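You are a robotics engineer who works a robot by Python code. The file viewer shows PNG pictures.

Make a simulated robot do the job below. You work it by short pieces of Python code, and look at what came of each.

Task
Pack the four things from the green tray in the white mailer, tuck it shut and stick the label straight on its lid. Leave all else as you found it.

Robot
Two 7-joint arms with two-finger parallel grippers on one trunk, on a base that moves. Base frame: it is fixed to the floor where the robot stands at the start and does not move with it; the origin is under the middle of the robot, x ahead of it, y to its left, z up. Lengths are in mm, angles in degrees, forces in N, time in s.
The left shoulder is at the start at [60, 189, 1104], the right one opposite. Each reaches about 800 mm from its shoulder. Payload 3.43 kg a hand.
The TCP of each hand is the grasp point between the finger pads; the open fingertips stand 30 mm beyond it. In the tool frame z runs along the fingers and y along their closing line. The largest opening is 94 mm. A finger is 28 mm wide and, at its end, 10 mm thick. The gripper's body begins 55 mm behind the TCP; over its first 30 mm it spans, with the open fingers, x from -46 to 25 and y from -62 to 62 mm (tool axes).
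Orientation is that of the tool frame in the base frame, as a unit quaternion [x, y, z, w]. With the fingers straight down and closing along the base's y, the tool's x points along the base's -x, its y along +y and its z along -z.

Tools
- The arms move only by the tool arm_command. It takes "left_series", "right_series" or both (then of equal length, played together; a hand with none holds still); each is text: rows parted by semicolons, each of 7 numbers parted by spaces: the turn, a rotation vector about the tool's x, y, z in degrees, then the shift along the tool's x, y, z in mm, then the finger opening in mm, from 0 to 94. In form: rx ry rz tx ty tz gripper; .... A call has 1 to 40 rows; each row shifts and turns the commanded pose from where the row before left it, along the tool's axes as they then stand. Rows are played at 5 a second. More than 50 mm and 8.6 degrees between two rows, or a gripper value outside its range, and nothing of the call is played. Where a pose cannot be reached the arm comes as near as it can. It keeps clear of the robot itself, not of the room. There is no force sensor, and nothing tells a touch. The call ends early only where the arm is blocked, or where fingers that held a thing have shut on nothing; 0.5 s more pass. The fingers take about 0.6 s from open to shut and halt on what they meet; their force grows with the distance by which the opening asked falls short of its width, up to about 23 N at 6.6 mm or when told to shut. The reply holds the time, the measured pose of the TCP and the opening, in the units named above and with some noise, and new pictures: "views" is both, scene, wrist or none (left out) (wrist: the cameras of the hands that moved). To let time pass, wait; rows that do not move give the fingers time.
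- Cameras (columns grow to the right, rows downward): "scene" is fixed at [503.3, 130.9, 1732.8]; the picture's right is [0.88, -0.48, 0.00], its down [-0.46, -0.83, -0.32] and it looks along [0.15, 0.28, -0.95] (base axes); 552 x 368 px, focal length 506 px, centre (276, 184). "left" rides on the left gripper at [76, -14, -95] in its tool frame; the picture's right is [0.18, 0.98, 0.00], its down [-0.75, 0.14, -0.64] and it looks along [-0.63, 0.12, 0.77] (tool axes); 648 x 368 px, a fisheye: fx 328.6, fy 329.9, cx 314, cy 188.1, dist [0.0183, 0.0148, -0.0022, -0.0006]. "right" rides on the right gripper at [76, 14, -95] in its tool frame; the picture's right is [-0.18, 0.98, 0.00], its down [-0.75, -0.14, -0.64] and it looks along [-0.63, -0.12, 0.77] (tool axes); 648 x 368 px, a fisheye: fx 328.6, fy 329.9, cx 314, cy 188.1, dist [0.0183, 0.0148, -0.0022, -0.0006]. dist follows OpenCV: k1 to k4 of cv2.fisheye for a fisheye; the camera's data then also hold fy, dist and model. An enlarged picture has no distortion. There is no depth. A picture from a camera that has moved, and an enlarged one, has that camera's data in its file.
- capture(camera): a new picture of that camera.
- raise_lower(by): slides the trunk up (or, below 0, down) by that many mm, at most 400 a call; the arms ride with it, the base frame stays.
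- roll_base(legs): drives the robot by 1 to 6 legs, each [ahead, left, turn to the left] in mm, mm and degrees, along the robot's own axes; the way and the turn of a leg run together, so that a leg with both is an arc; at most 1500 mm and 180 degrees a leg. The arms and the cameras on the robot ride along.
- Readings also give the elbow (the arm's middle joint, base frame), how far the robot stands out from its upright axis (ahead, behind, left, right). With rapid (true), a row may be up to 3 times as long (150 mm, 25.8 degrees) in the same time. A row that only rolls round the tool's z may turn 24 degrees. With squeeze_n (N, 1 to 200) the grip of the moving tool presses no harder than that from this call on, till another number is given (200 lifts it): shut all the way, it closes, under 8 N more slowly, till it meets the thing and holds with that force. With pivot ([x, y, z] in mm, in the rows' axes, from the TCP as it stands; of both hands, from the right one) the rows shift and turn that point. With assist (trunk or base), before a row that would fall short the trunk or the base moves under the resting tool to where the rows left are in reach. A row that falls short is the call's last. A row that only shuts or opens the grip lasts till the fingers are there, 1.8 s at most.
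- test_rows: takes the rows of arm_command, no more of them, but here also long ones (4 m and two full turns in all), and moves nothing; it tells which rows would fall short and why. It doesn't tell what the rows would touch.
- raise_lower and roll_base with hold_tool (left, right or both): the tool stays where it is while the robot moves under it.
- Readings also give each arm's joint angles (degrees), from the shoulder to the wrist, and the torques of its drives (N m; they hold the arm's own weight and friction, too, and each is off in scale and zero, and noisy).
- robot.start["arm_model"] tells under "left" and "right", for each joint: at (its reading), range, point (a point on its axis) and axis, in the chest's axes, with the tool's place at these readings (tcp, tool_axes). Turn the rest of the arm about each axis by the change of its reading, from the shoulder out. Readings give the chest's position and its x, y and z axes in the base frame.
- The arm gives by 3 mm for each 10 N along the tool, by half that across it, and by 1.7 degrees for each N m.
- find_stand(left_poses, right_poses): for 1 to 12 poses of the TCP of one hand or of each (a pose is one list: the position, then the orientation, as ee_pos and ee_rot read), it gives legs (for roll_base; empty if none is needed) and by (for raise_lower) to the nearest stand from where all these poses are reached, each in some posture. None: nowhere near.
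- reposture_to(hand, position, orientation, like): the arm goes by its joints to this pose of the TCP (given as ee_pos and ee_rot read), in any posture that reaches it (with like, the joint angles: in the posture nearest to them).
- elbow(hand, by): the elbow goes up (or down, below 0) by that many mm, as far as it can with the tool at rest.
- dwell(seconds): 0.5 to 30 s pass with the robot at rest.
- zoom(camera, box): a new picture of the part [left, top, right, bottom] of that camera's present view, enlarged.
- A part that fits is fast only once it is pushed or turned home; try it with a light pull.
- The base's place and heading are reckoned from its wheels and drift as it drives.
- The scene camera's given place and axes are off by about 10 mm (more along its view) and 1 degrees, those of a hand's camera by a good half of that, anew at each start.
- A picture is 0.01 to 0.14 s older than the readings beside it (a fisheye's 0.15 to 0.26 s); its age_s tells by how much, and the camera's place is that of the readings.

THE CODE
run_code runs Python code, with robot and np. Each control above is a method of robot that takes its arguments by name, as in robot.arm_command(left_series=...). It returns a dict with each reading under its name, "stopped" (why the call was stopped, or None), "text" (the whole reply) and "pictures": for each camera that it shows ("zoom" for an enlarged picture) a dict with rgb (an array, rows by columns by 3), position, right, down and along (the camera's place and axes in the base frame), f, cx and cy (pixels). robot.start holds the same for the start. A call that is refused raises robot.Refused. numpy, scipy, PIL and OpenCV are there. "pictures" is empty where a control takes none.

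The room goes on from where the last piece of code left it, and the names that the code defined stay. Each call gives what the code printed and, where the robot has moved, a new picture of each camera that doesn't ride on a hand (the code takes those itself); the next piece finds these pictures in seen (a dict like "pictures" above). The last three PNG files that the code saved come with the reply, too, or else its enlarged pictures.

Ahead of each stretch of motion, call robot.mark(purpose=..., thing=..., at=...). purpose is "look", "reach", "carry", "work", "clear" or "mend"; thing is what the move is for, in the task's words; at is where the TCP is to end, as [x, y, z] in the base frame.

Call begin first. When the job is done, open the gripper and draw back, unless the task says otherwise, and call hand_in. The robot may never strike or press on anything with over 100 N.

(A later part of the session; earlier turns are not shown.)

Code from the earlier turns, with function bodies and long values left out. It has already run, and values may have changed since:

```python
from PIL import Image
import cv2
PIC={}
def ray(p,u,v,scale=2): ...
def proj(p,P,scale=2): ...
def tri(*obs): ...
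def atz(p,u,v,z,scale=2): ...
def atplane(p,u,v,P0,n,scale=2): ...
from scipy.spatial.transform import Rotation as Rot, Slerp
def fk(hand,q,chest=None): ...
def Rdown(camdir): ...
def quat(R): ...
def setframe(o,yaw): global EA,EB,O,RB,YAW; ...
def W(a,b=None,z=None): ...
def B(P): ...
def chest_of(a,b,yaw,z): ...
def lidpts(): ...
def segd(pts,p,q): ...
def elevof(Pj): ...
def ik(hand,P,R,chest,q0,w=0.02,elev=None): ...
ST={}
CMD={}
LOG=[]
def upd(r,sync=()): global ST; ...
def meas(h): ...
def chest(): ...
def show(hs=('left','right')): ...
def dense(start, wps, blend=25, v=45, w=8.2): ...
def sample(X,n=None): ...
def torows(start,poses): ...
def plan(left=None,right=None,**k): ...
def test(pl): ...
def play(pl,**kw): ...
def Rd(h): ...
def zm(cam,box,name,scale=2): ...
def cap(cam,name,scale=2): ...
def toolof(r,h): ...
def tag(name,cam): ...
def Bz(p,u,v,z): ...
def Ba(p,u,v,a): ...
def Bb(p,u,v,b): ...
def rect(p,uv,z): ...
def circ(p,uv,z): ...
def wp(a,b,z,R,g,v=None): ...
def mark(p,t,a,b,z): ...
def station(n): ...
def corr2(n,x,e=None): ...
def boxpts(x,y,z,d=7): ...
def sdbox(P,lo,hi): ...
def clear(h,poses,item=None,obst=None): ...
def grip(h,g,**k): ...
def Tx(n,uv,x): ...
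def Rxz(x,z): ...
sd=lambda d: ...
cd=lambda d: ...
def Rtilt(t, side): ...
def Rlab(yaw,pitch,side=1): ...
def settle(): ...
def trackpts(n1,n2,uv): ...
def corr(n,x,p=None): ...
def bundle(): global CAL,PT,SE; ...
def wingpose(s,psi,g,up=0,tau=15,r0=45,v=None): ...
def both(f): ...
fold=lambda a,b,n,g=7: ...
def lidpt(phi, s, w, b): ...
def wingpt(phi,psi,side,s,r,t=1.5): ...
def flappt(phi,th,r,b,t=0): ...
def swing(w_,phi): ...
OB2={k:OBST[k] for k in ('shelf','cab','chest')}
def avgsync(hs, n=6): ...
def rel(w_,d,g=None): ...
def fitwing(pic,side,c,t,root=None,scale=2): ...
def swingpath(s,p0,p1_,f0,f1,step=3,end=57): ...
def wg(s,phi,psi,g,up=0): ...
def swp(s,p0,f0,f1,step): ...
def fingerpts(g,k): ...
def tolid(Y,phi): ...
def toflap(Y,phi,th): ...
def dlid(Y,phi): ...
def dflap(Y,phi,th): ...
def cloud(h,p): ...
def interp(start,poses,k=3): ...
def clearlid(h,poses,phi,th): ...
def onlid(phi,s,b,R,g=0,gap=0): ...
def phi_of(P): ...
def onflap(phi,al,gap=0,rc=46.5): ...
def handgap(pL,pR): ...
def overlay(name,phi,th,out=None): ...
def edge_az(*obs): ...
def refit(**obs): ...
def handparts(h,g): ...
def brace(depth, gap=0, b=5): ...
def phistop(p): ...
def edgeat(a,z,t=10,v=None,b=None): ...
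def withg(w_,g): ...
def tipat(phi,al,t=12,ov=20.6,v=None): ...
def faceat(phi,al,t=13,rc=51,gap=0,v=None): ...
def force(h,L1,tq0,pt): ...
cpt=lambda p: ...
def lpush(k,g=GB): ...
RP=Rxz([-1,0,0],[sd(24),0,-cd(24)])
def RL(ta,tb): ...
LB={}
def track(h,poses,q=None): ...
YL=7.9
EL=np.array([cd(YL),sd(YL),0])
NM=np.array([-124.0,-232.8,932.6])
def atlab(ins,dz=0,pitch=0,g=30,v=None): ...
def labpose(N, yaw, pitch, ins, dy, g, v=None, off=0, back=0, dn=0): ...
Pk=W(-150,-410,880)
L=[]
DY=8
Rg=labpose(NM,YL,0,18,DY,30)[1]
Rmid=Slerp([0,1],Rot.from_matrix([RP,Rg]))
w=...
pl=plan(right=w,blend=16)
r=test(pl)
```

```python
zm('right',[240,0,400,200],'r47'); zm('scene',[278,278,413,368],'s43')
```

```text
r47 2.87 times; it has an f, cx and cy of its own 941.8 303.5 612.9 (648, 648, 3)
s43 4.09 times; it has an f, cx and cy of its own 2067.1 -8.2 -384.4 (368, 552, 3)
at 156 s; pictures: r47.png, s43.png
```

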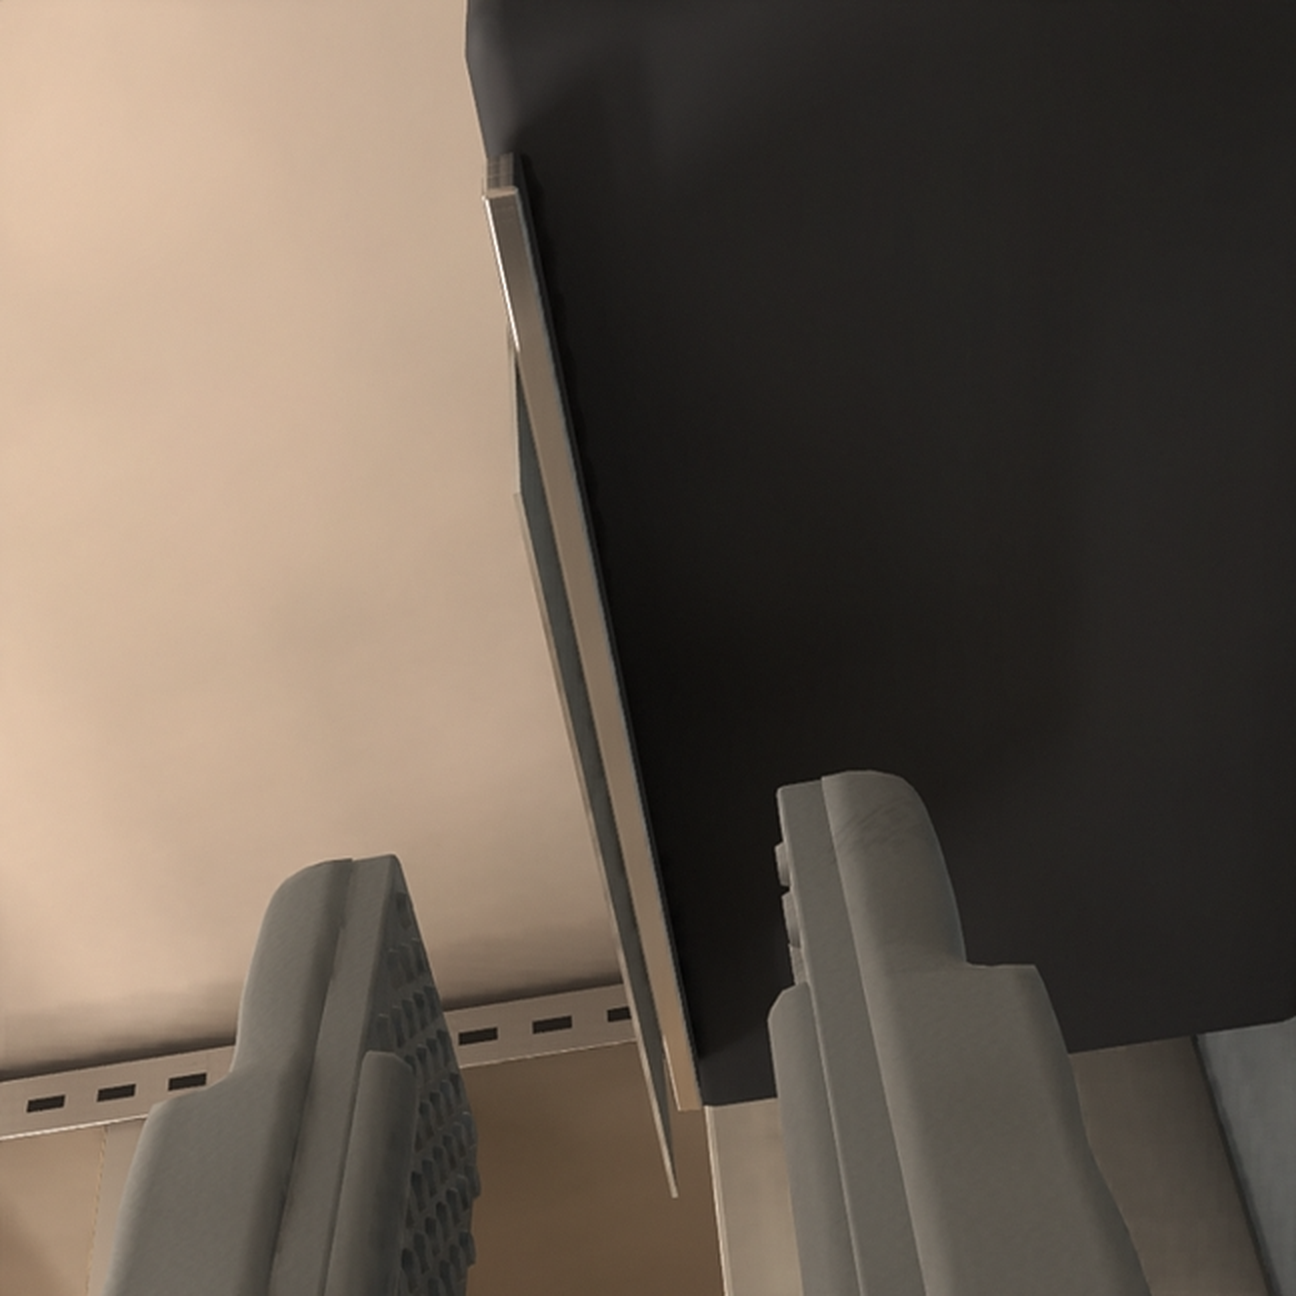

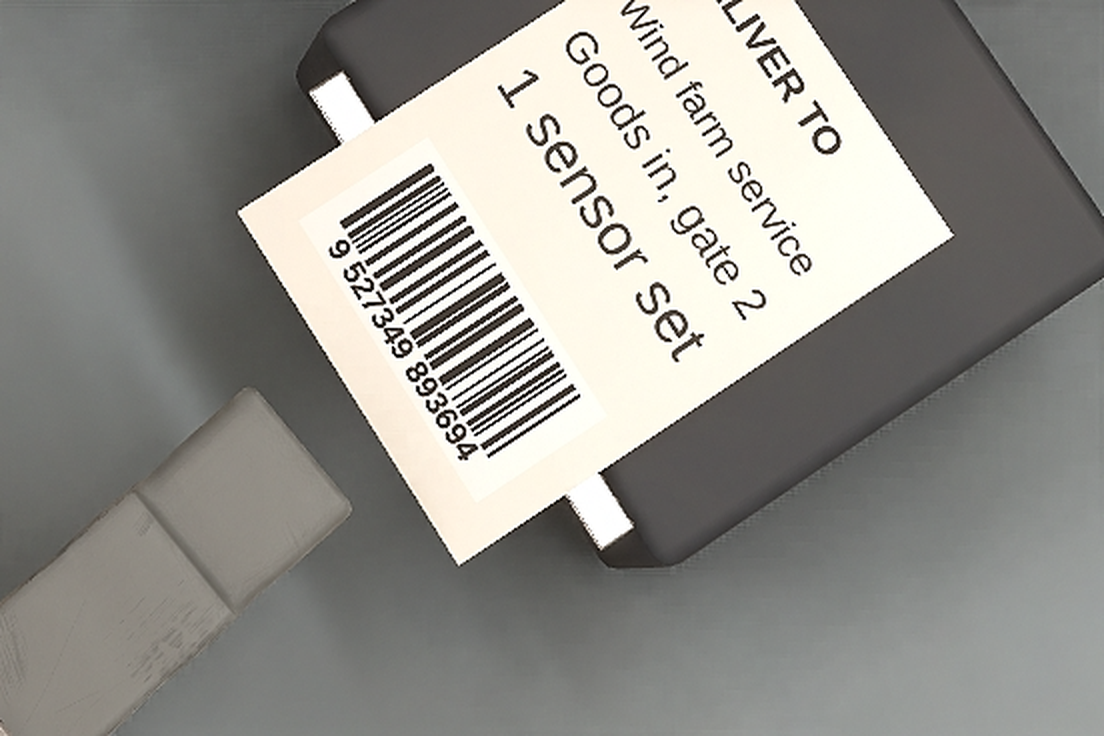

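```python
Pm,Rm=meas('right')
for k,obs in {'NR':[('r47',516,494),('s43',459,566)],'NL':[('r47',674,1196),('s43',237,212)],'barR':[('r47',484,197),('s43',599,551)],'barL':[('r47',678,1108),('s43',308,93)]}.items():
    P,res=tri(*obs); LB[k]=B(P); print(k,B(P),res,'tool',(Rm.T@(P-Pm)).round(1))
g=ST['right_opening']
print('tips proj r47',proj('r47',[Pm+Rm@[14,s*g/2,30] for s in (-1,1)]).round(), 'seen (398,856),(777,787)')
print('tips proj s43',proj('s43',[Pm+Rm@[s*14,-g/2-3,30] for s in (-1,1)]).round(), 'seen (249,385),(354,511)')
print('finger tips scene',Bz('s43',249,385,951),Bz('s43',354,511,951),[B(Pm+Rm@[s*14,-g/2-3,30]) for s in (-1,1)])
print('overhang',((LB['barR']+LB['barL'])/2-(LB['NR']+LB['NL'])/2)@EL)
```

```text
NR [-119.4 -270.4  934.9] [0.3, 0.3] tool [33.8  0.4 42.4]
NL [-129.8 -195.5  934.8] [0.1, 0.1] tool [-41.1   0.1  52.8]
barR [ -94.3 -278.7  934.9] [0.2, 0.2] tool [48.6  0.5 64.3]
barL [-107.5 -181.   934.7] [0.3, 0.3] tool [-49.1   0.2  78.1]
tips proj r47 [[378. 850.]
 [749. 786.]] seen (398,856),(777,787)
tips proj s43 [[245. 400.]
 [345. 522.]] seen (249,385),(354,511)
finger tips scene [-142.5 -225.6  951. ] [-134.4 -253.7  951. ] [array([-144.3, -227.7,  951.9]), array([-136.7, -254.7,  952. ])]
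overhang 23.901152371463077
at 156 s; pictures: none, as the robot has not moved
```

```python
TG=Pm+Rm@np.array([-2,-1.5,33.5]); print(B(TG))
c=[TG-RB@np.array([1.0,0,1.2]),CMD['right'][1],22,20]
pl=plan(right=[c],blend=16); play(pl)
print('to target (tool)',(meas('right')[1].T@(TG-meas('right')[0])).round(1))
zm('right',[240,0,400,200],'r48'); zm('scene',[278,278,413,368],'s44')
```

```text
[-137.7 -238.4  936.6]
t 156.9 stopped None base [83.5, 321.4, -6.2] chest [-624.3  -78.3 1379.2]
right B [-135.6 -238.7  934.5] err [ 3.1 -0.3 -0.9] [-0.2 -0.1  0. ] open 22.5 q [5.8, 95.6, 63.3, 17.3, -22.4, -86.7, -88.7] elev 86 tq [-1.68, -12.65, -2.8, -1.88, 0.14, -1.16, 0.04]
to target (tool) [-0.9 -2.1 -1.9]
r48 2.87 times; it has an f, cx and cy of its own 941.8 303.5 612.9 (648, 648, 3)
s44 4.09 times; it has an f, cx and cy of its own 2067.1 -8.2 -384.4 (368, 552, 3)
at 157 s; pictures: scene, r48.png, s44.png
```

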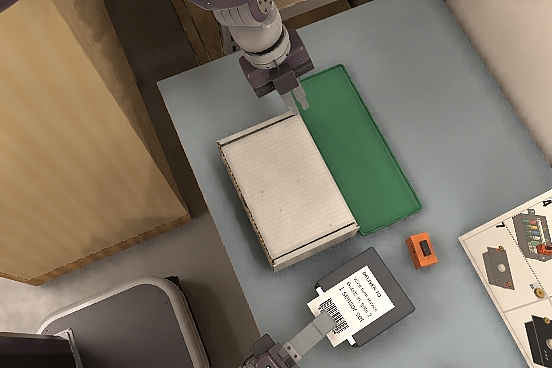

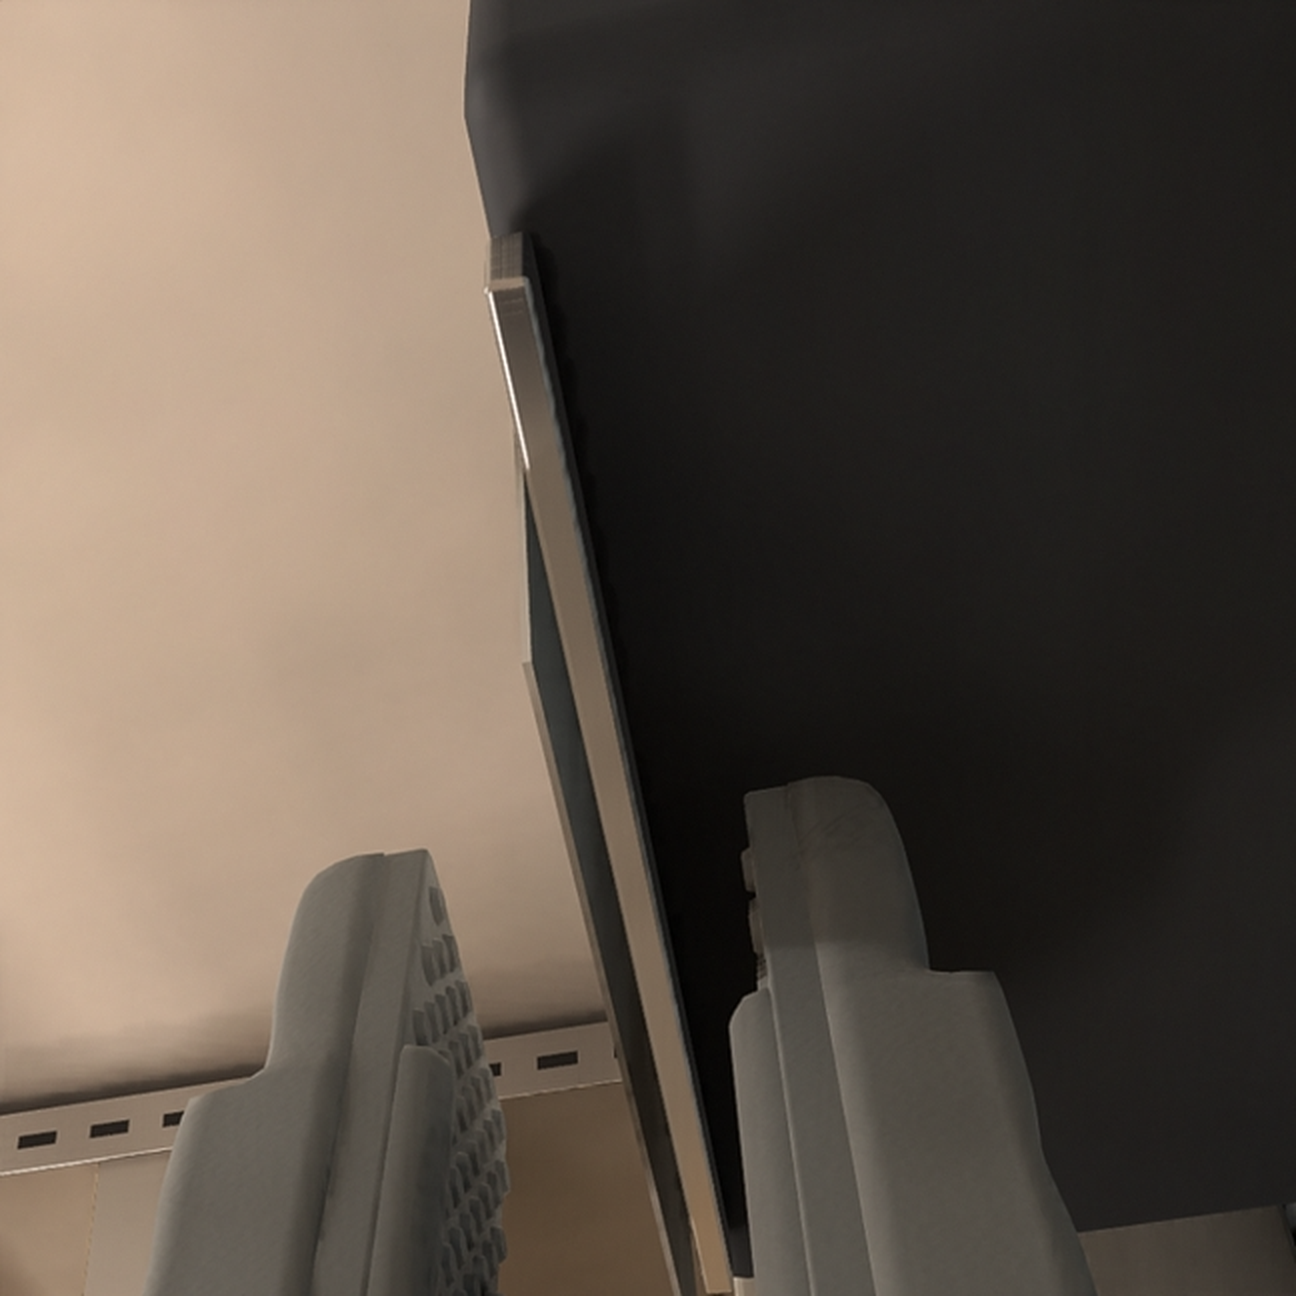

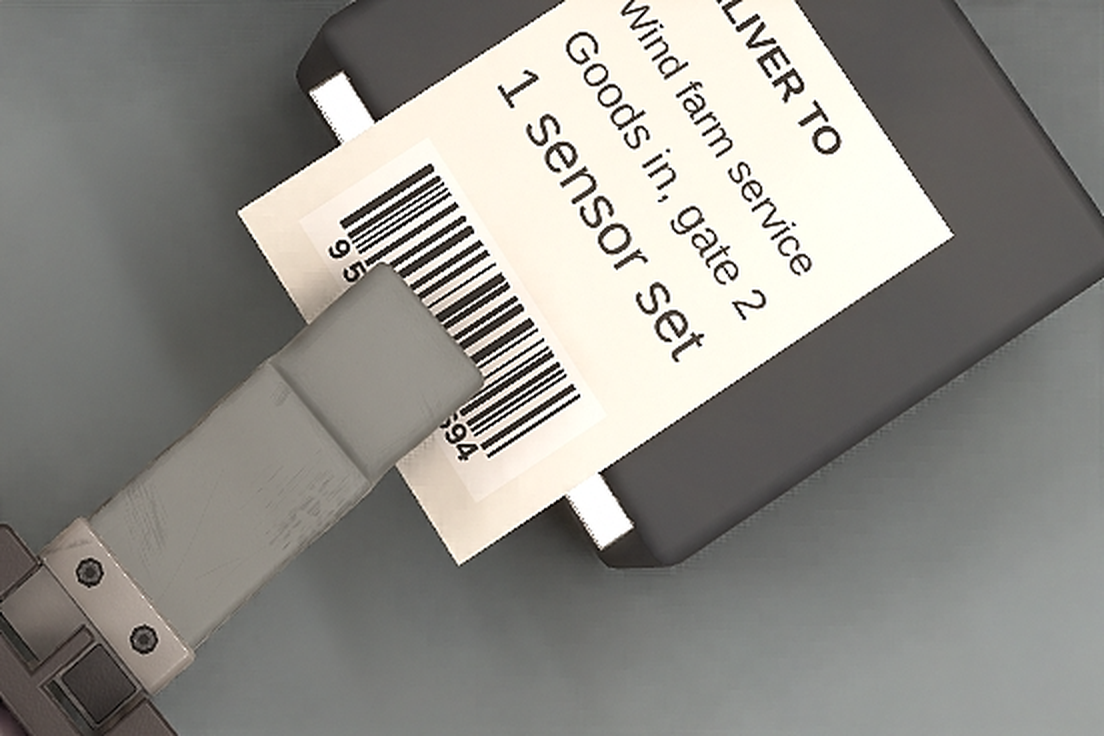

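```python
print('least openings so far',min(l['right_opening'] for l in LOG),min(l['left_opening'] for l in LOG))
R=CMD['right'][1]; c=[CMD['right'][0]+R@np.array([-0.5,-2.3,-2.2]),R,12]
play({'right':[c]})
e=meas('right')[1].T@(TG-meas('right')[0]); print('to target (tool)',e.round(1))
if abs(e[1])<1.3 and e[2]>-1.8:
    tqa=np.array(ST['right_joint torques']); grip('right',0); print(force('right',ST,tqa,[0,0,22]))
zm('right',[240,0,400,200],'r49'); zm('scene',[278,278,413,368],'s45')
```

```text
least openings so far 6.4 6.4
t 157.6 stopped None base [83.5, 321.4, -6.1] chest [-624.5  -78.4 1379.2]
right B [-138.9 -239.6  938.2] err [ 2.  -1.1  0.5] [-0.2 -0.1  0. ] open 11.8 q [5.9, 94.5, 64.4, 17.8, -22.5, -87.1, -88.9] elev 87 tq [-1.1, -11.63, -3.35, -2.24, 0.07, -1.24, 0.05]
to target (tool) [-0.8  1.6  1.5]
r49 2.87 times; it has an f, cx and cy of its own 941.8 303.5 612.9 (648, 648, 3)
s45 4.09 times; it has an f, cx and cy of its own 2067.1 -8.2 -384.4 (368, 552, 3)
at 158 s; pictures: scene, r49.png, s45.png
```

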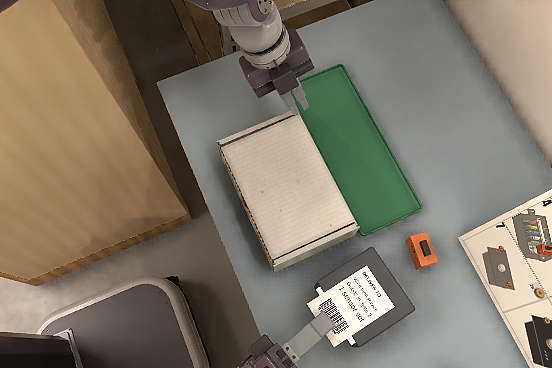

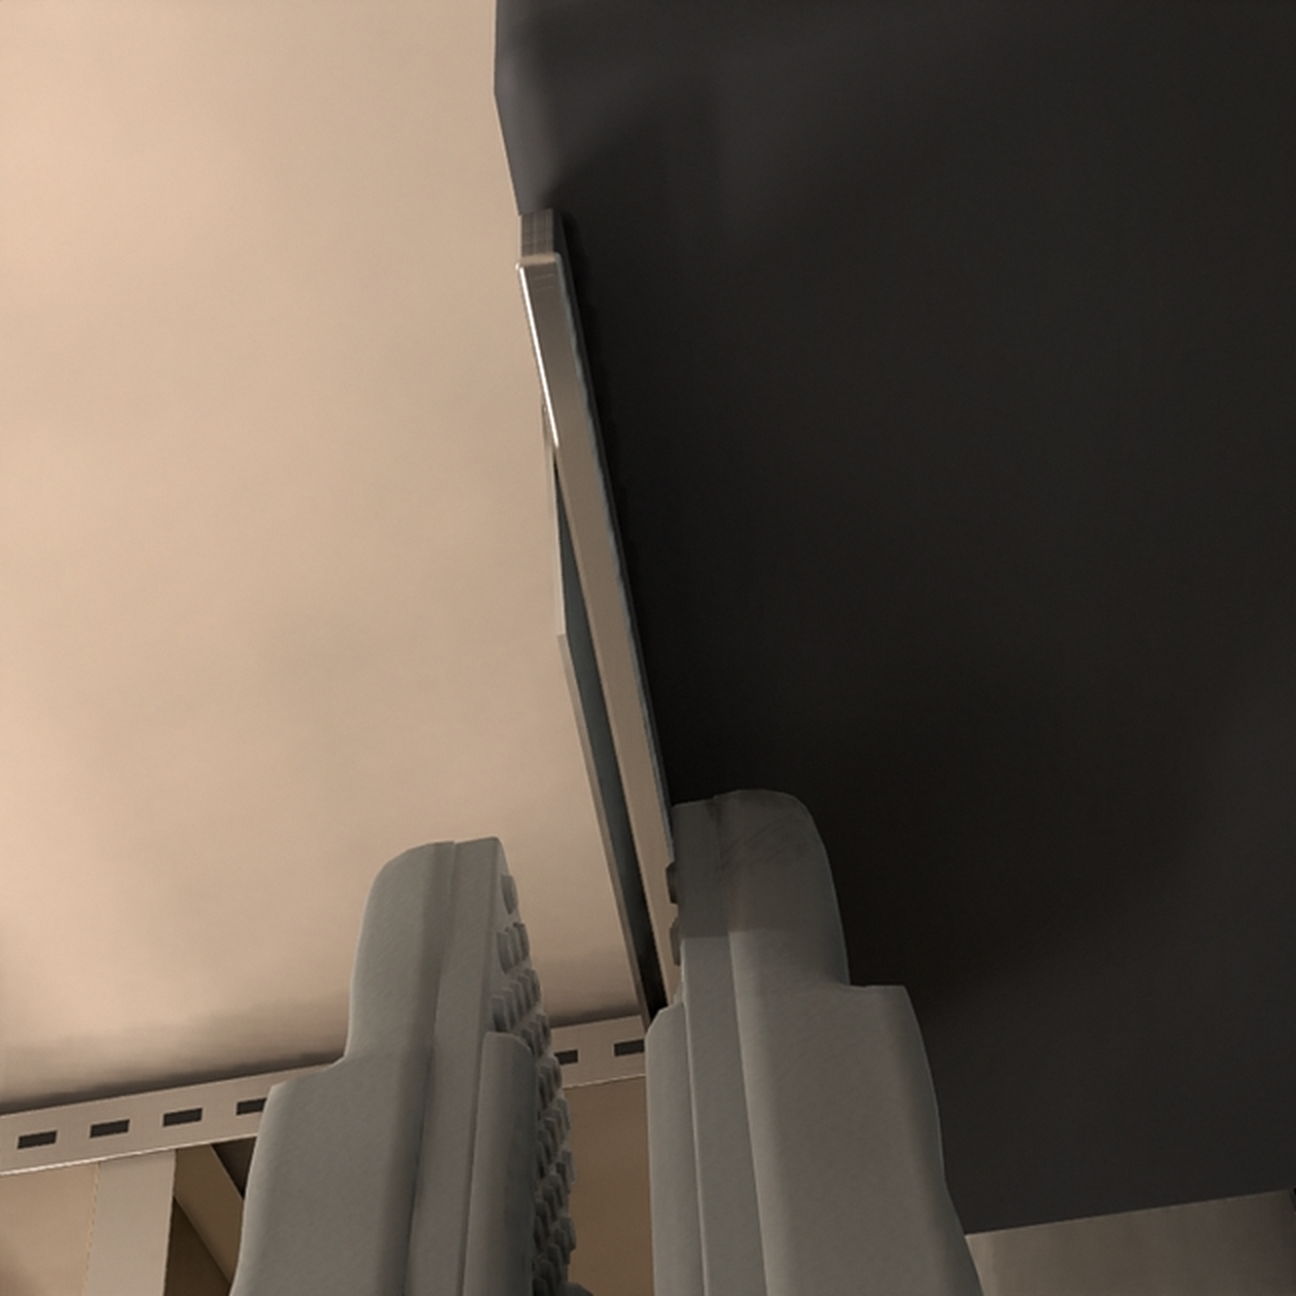

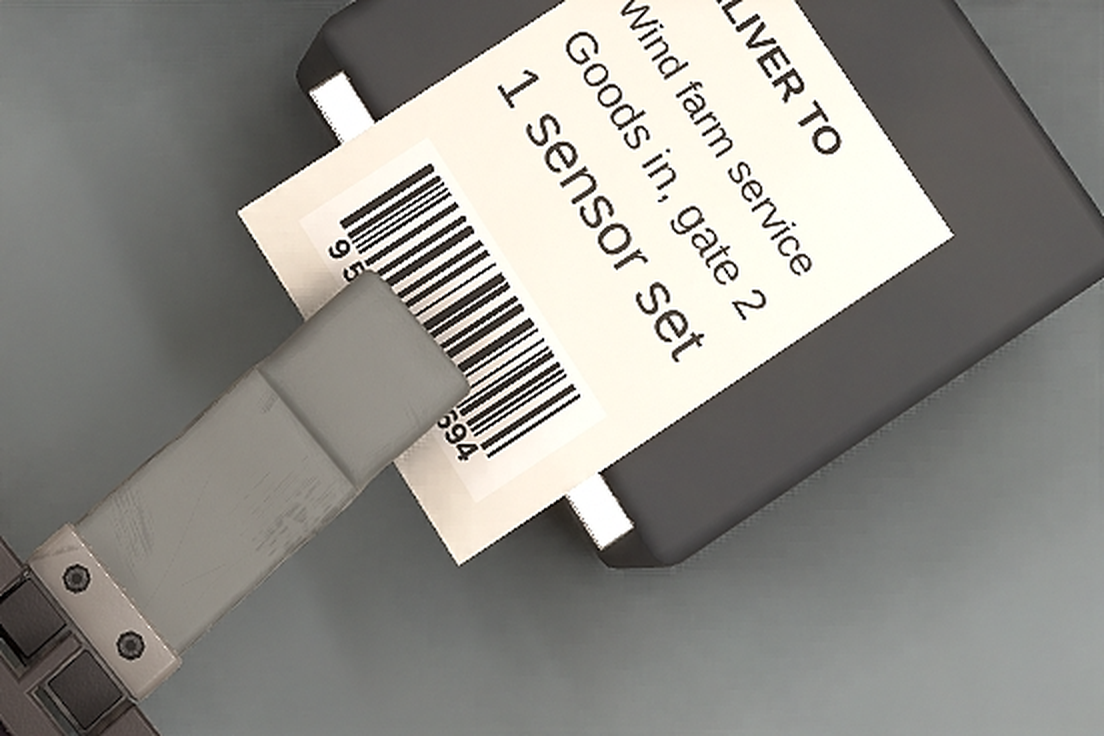

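```python
tqa=np.array(ST['right_joint torques']); c=[CMD['right'][0]+R@np.array([0,0.8,0.5]),R,6]
play({'right':[c,[c[0],R,0]]}); print(force('right',ST,tqa,[0,0,22]))
print('to target (tool)',(meas('right')[1].T@(TG-meas('right')[0])).round(1))
zm('right',[240,0,400,200],'r50'); zm('scene',[278,278,413,368],'s46')
```

```text
t 158.6 stopped None base [83.6, 321.5, -6.1] chest [-624.2  -78.1 1379.2]
right B [-139.  -239.9  938.5] err [ 1.5 -1.5  1.6] [-0.1 -0.3 -0.2] open 0.2 q [5.8, 94.8, 64.2, 17.7, -22.5, -87.3, -88.9] elev 87 tq [-0.91, -11.42, -2.72, -2.25, 0.32, -1.22, -0.02]
(array([-0.7, -1.3, -0. ]), array([ 0.36,  0.04, -0.4 ,  0.16, -0.01, -0.01,  0.07]), array([-118.9, -233.6,  938.1]))
to target (tool) [-1.1  1.9  1.6]
r50 2.87 times; it has an f, cx and cy of its own 941.8 303.5 612.9 (648, 648, 3)
s46 4.09 times; it has an f, cx and cy of its own 2067.1 -8.2 -384.4 (368, 552, 3)
at 159 s; pictures: scene, r50.png, s46.png
```

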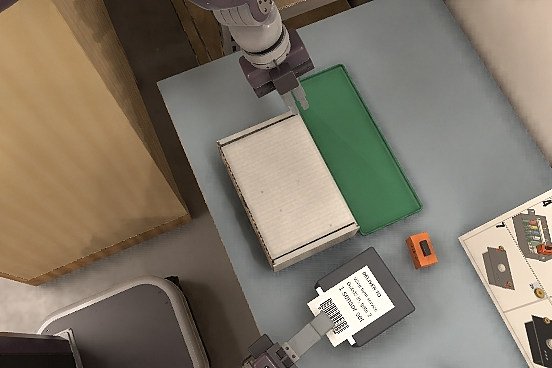

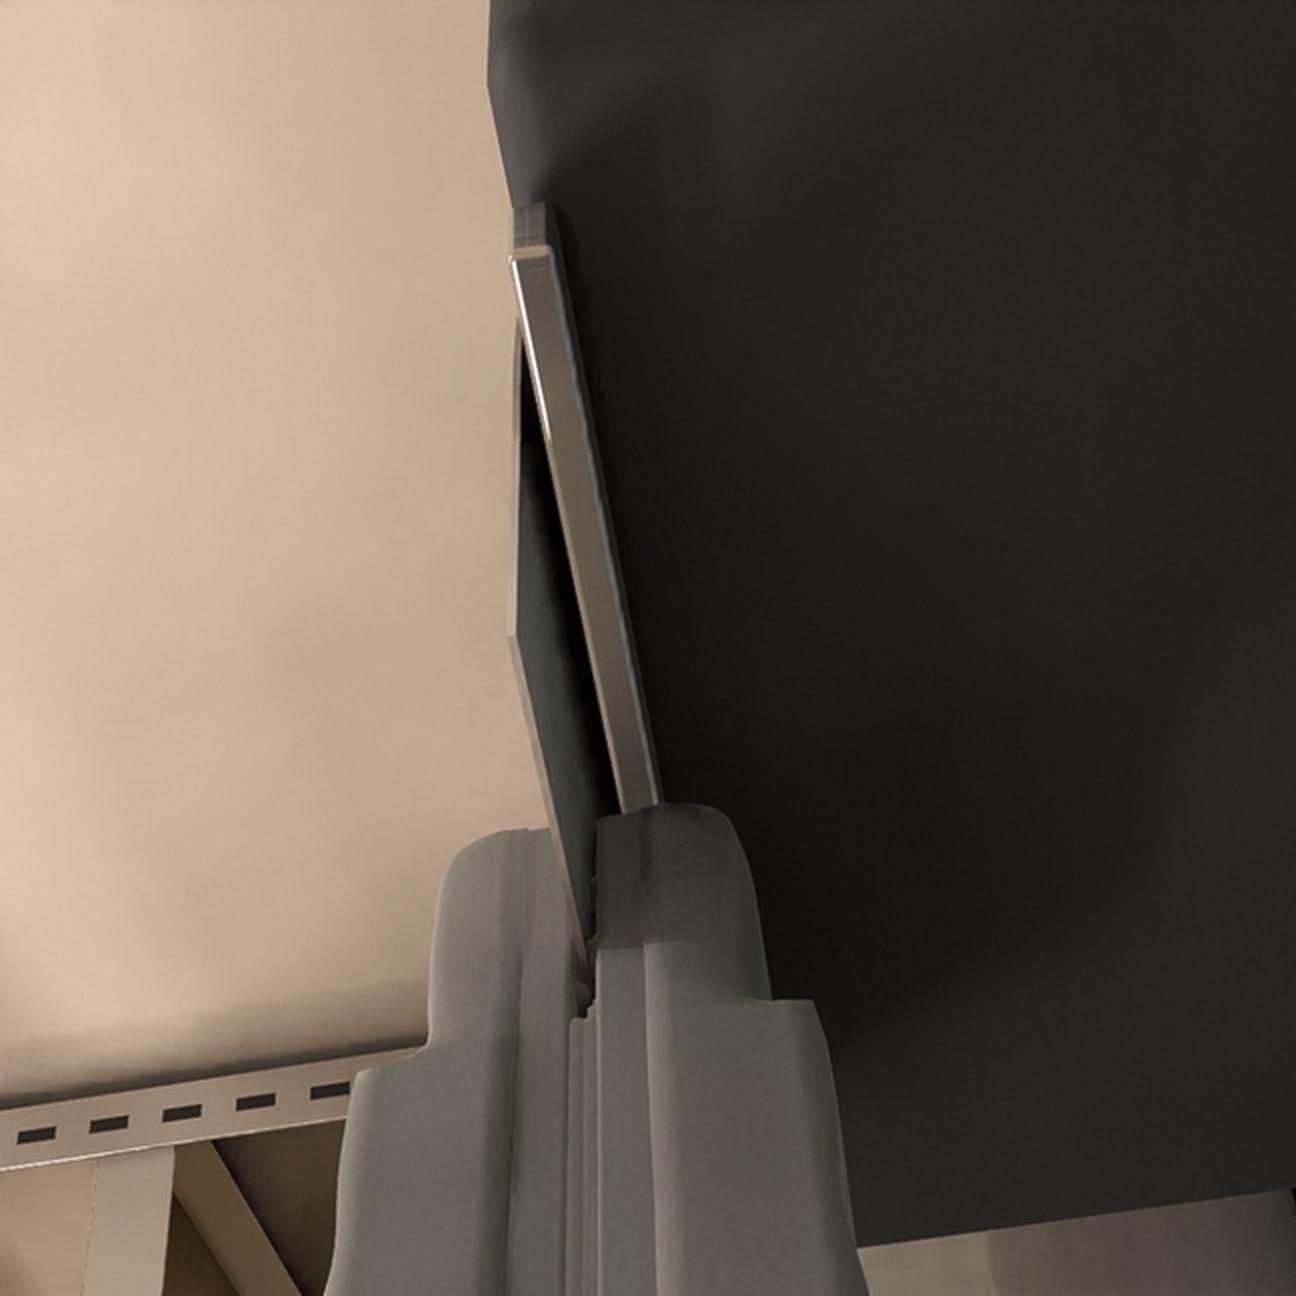

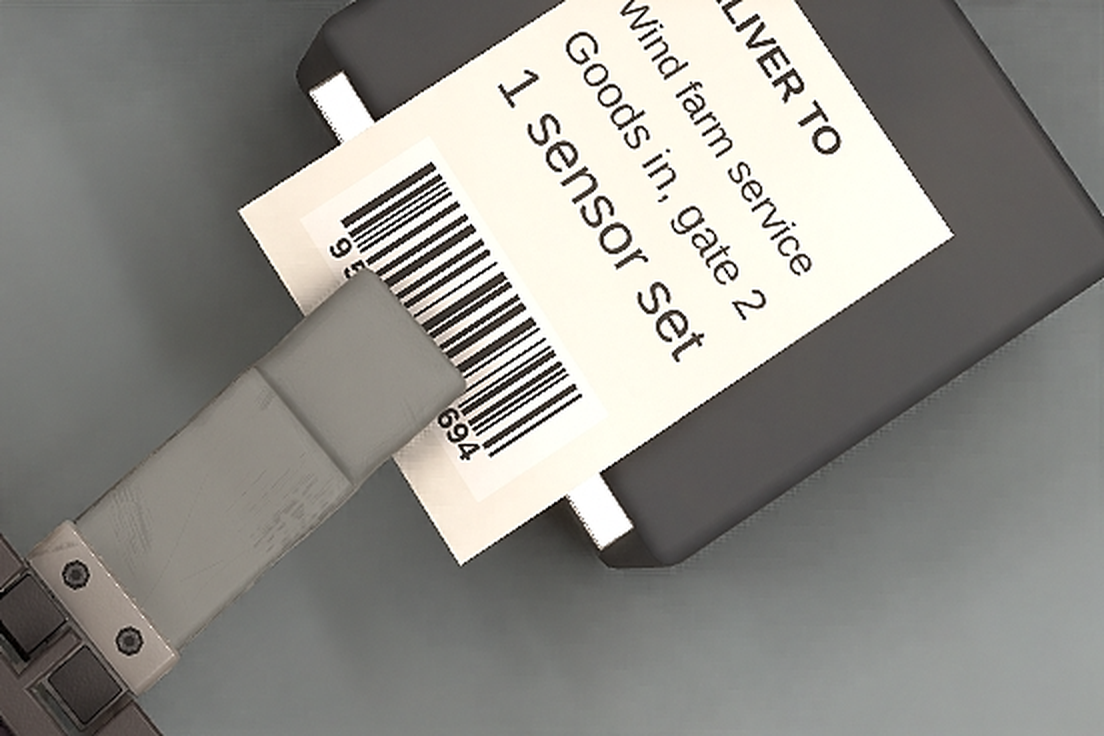

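```python
mark('carry','label',-142,-4,950)
G0=list(CMD['right']); GM0=meas('right'); tqa=np.array(ST['right_joint torques'])
play({'right':[rel(G0,[0,0,z]-EL*k) for z,k in ((4,0),(9,1),(15,2.5))]}); print(force('right',ST,tqa,[0,0,22]))
zm('right',[200,0,400,200],'r51'); zm('scene',[280,245,445,355],'s47')
```

```text
t 159.6 stopped None base [83.5, 321.4, -6.2] chest [-624.4  -78.3 1379.1]
right B [-142.  -240.   953.2] err [ 0.9 -1.2  1.3] [-0.2 -0.3 -0.1] open 0.2 q [5.9, 89.2, 68.7, 20.0, -22.5, -88.4, -89.6] elev 88 tq [-1.14, -11.58, -3.13, -2.27, 0.03, -1.24, 0.06]
(array([0.5, 1.4, 0.1]), array([-0.39, -0.02,  0.24, -0.09,  0.01,  0.  , -0.08]), array([-121. , -234.3,  953. ]))
r51 2.81 times; it has an f, cx and cy of its own 922.1 372.2 612.4 (648, 648, 3)
s47 3.35 times; it has an f, cx and cy of its own 1691.2 -13.4 -204.1 (368, 552, 3)
at 160 s; pictures: scene, r51.png, s47.png
```

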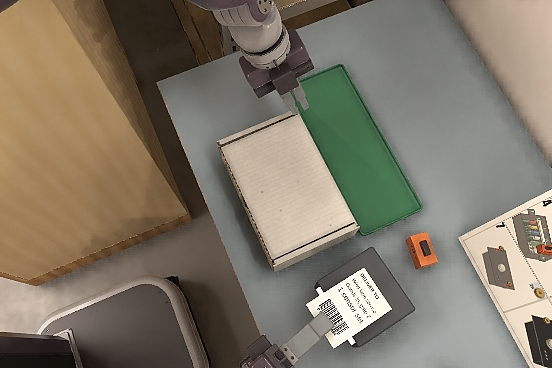

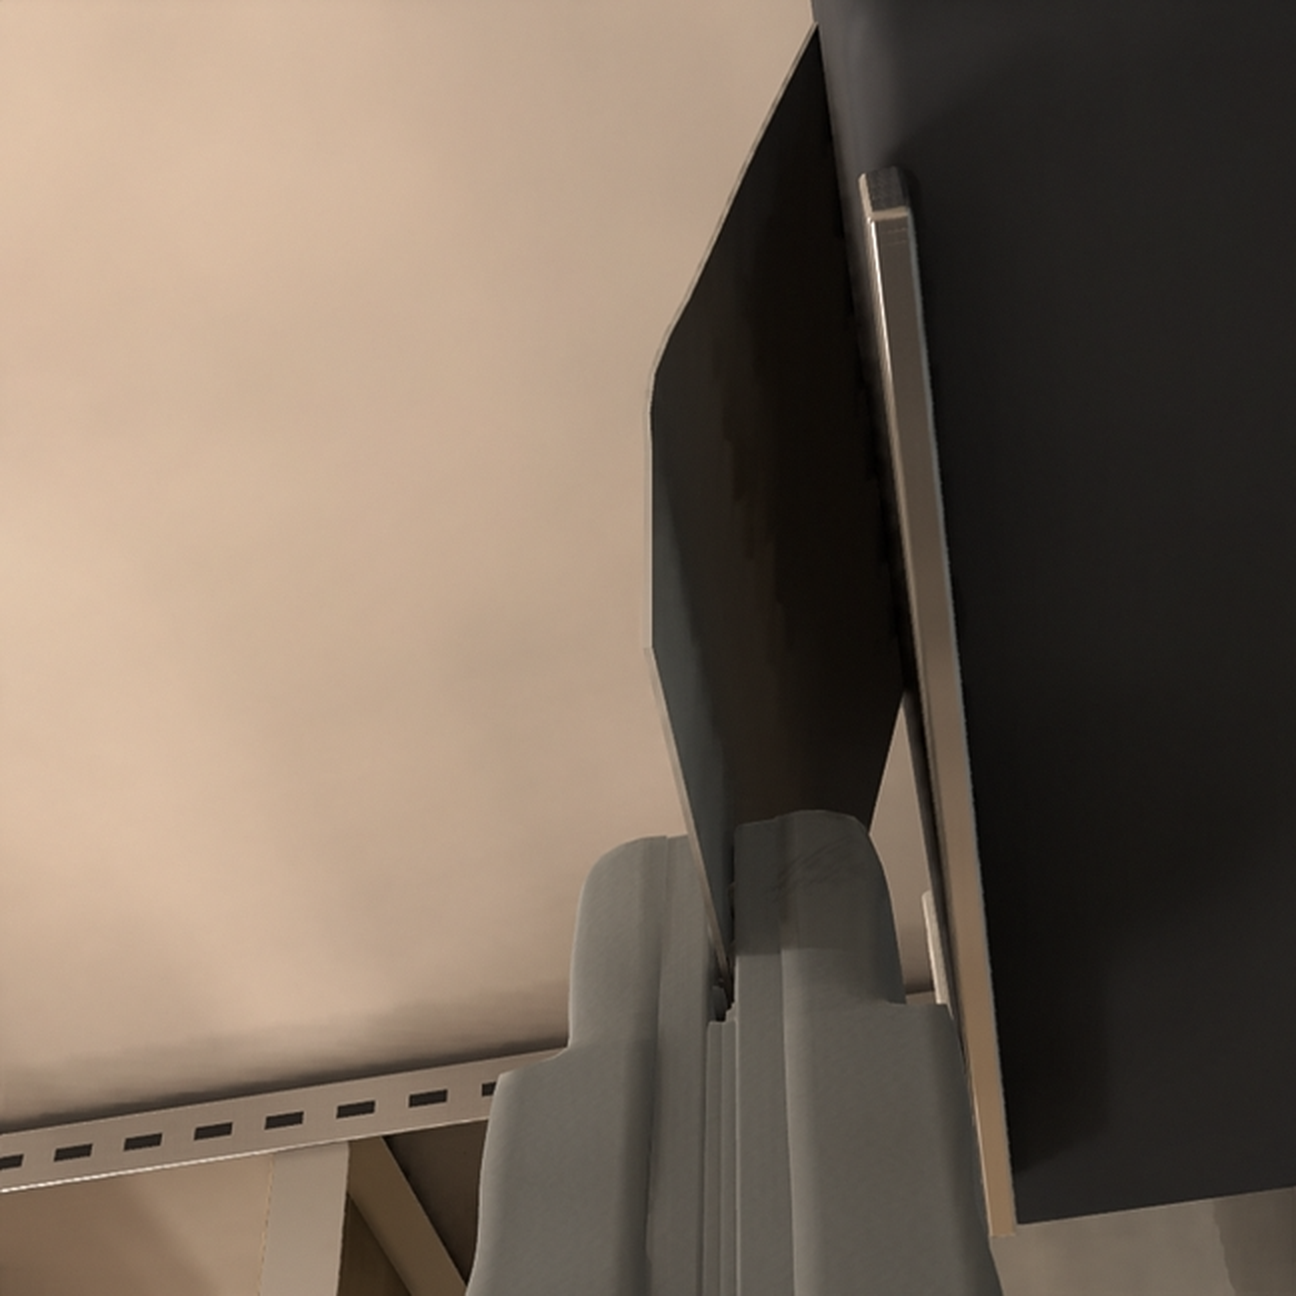

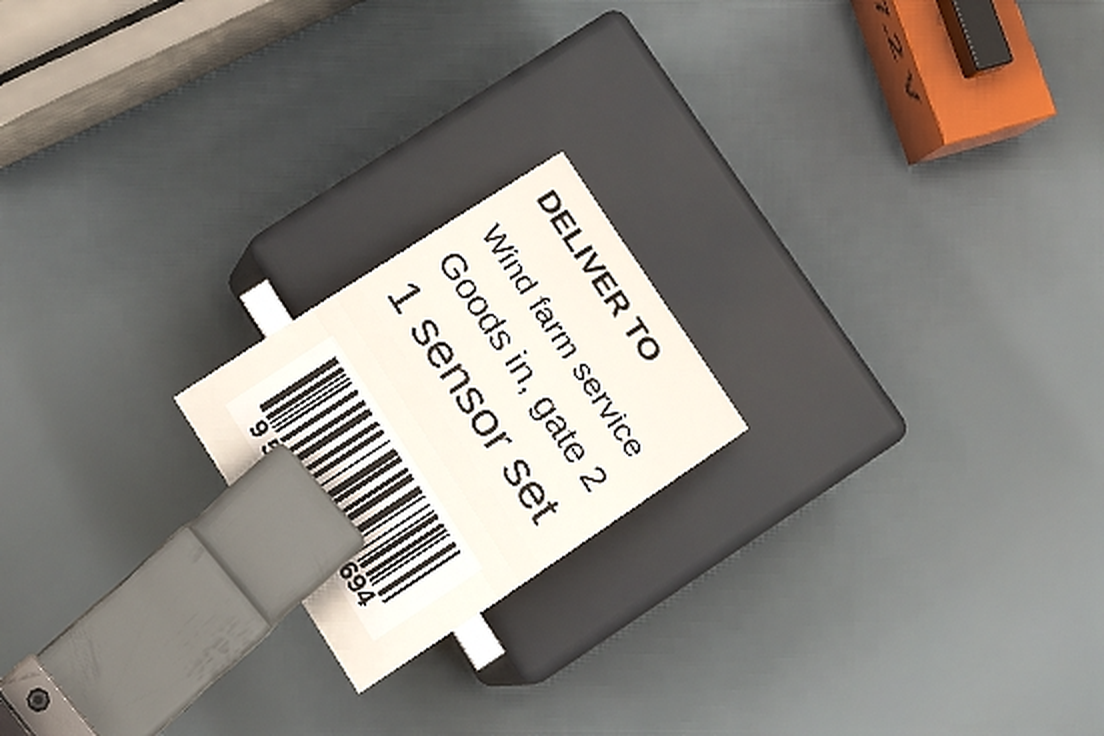

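```python
play({'right':[rel(G0,[0,0,z]-EL*k) for z,k in ((24,2.5),(34,2.5),(42,2.5))]})
cap('right','r52'); zm('scene',[280,245,445,355],'s48'); cap('left','l54')
```

```text
t 160.6 stopped None base [83.5, 321.4, -6.1] chest [-624.4  -78.3 1379.1]
right B [-142.7 -239.3  979.8] err [ 0.2 -0.6  0.9] [-0.3 -0.3 -0.2] open 0.2 q [5.8, 79.8, 75.3, 24.2, -22.4, -89.6, -90.1] elev 89 tq [-0.83, -12.25, -3.09, -1.76, 0.0, -1.28, 0.05]
s48 3.35 times; it has an f, cx and cy of its own 1691.2 -13.4 -204.1 (368, 552, 3)
at 161 s; pictures: scene, r52.png, s48.png, l54.png
```

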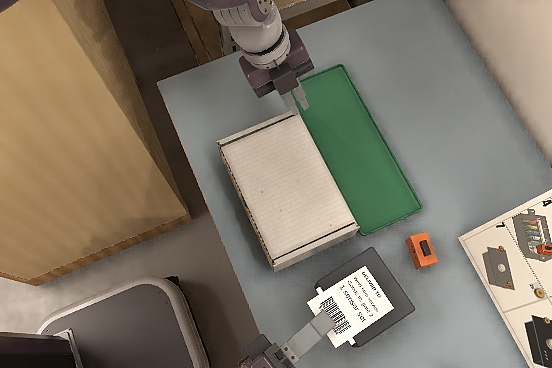

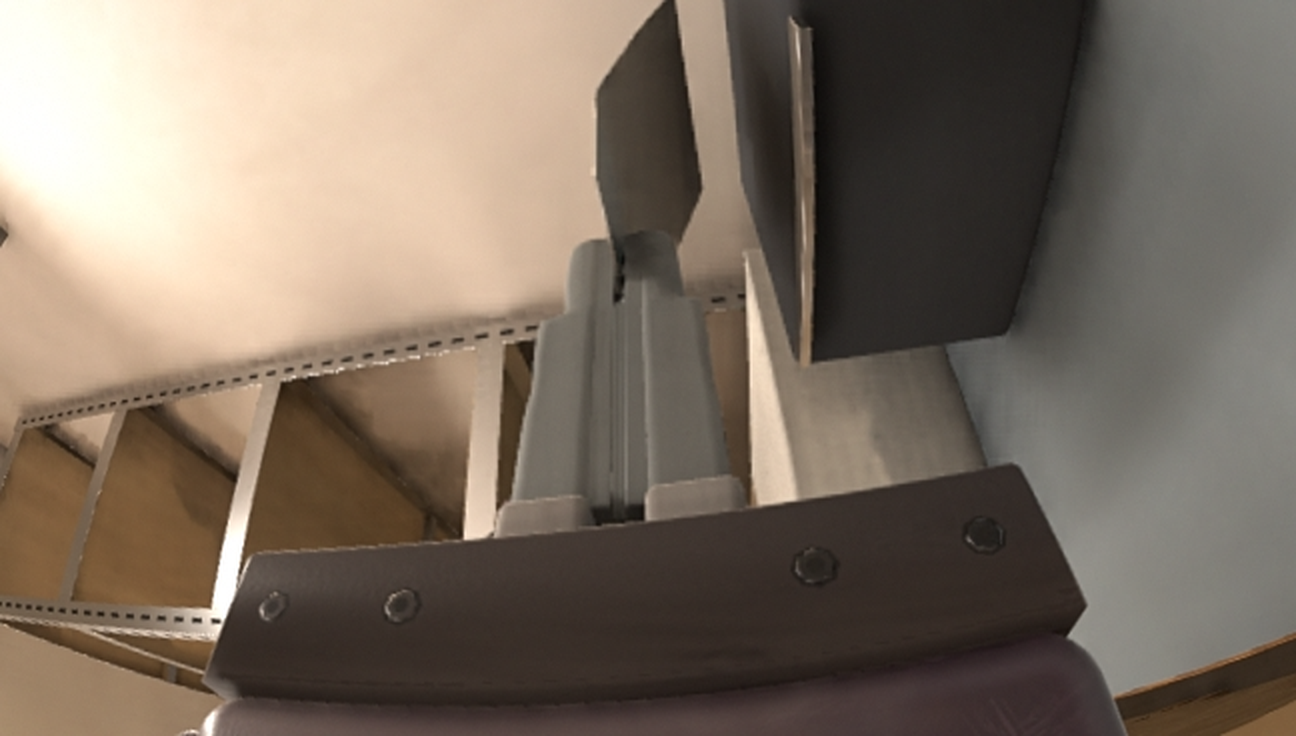

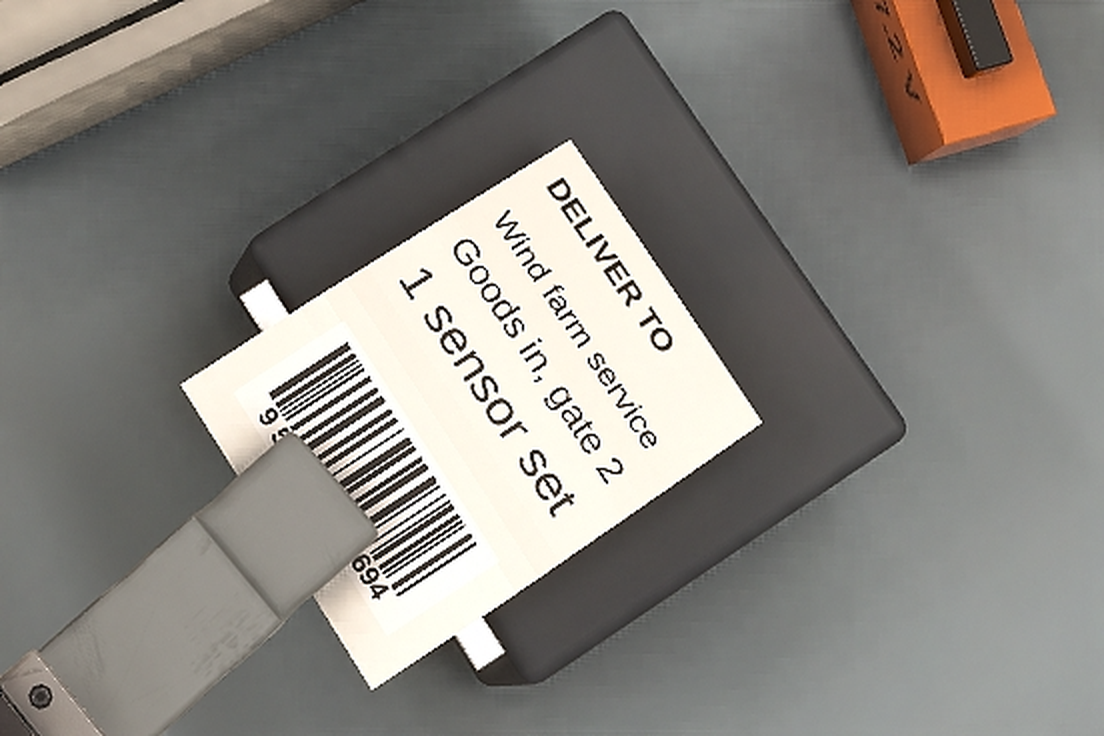

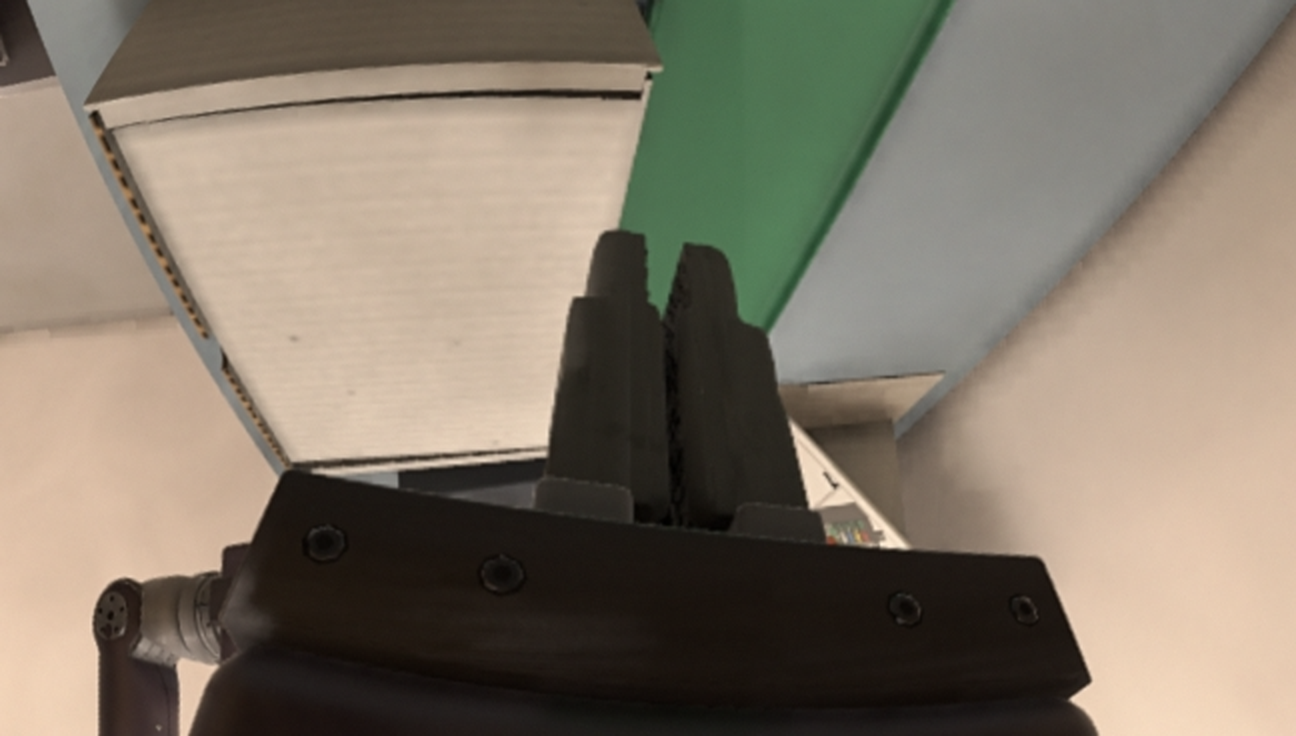

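```python
Pm,Rm=meas('right'); LT={}
for k,obs in {'NR':[('r52',596,178),('s48',372,690)],'FL':[('r52',702,188),('s48',571,139)],'FR':[('r52',672,-3),('s48',763,421)]}.items():
    P,res=tri(*obs); LT[k]=Rm.T@(P-Pm); print(k,B(P),res,'tool',LT[k].round(1))
zn,zf=978.5,950
C=np.array([Bz('s48',179,385,zn),Bz('s48',571,139,zf),Bz('s48',763,421,zf),Bz('s48',372,690,zn)]); print(C)
ang=lambda v: round(float(np.degrees(np.arctan2(v[1],v[0]))),2)
print('edges',ang(C[1]-C[0]),ang(C[2]-C[3]),ang(C[0]-C[3])-90,ang(C[1]-C[2])-90,np.linalg.norm(C[0]-C[3]),np.linalg.norm(C[1]-C[2]))
zm('scene',[170,105,410,275],'s49')
```

```text
NR [-122.3 -271.2  978.8] [0.3, 0.3] tool [36.2  1.3 11. ]
FL [ -23.3 -181.6  955.3] [0.9, 0.9] tool [-23.3  24.8 130.6]
FR [ -13.7 -255.3  956.6] [0.5, 0.5] tool [ 50.2  23.9 119.8]
[[-133.3 -195.9  978.5]
 [ -22.7 -180.4  950. ]
 [ -11.9 -255.8  950. ]
 [-122.4 -271.   978.5]]
edges 7.98 7.83 8.260000000000005 8.150000000000006 75.88688951327495 76.16954772085758
s49 2.16 times; it has an f, cx and cy of its own 1094.3 245.7 171.0 (368, 552, 3)
at 161 s; pictures: s49.png
```

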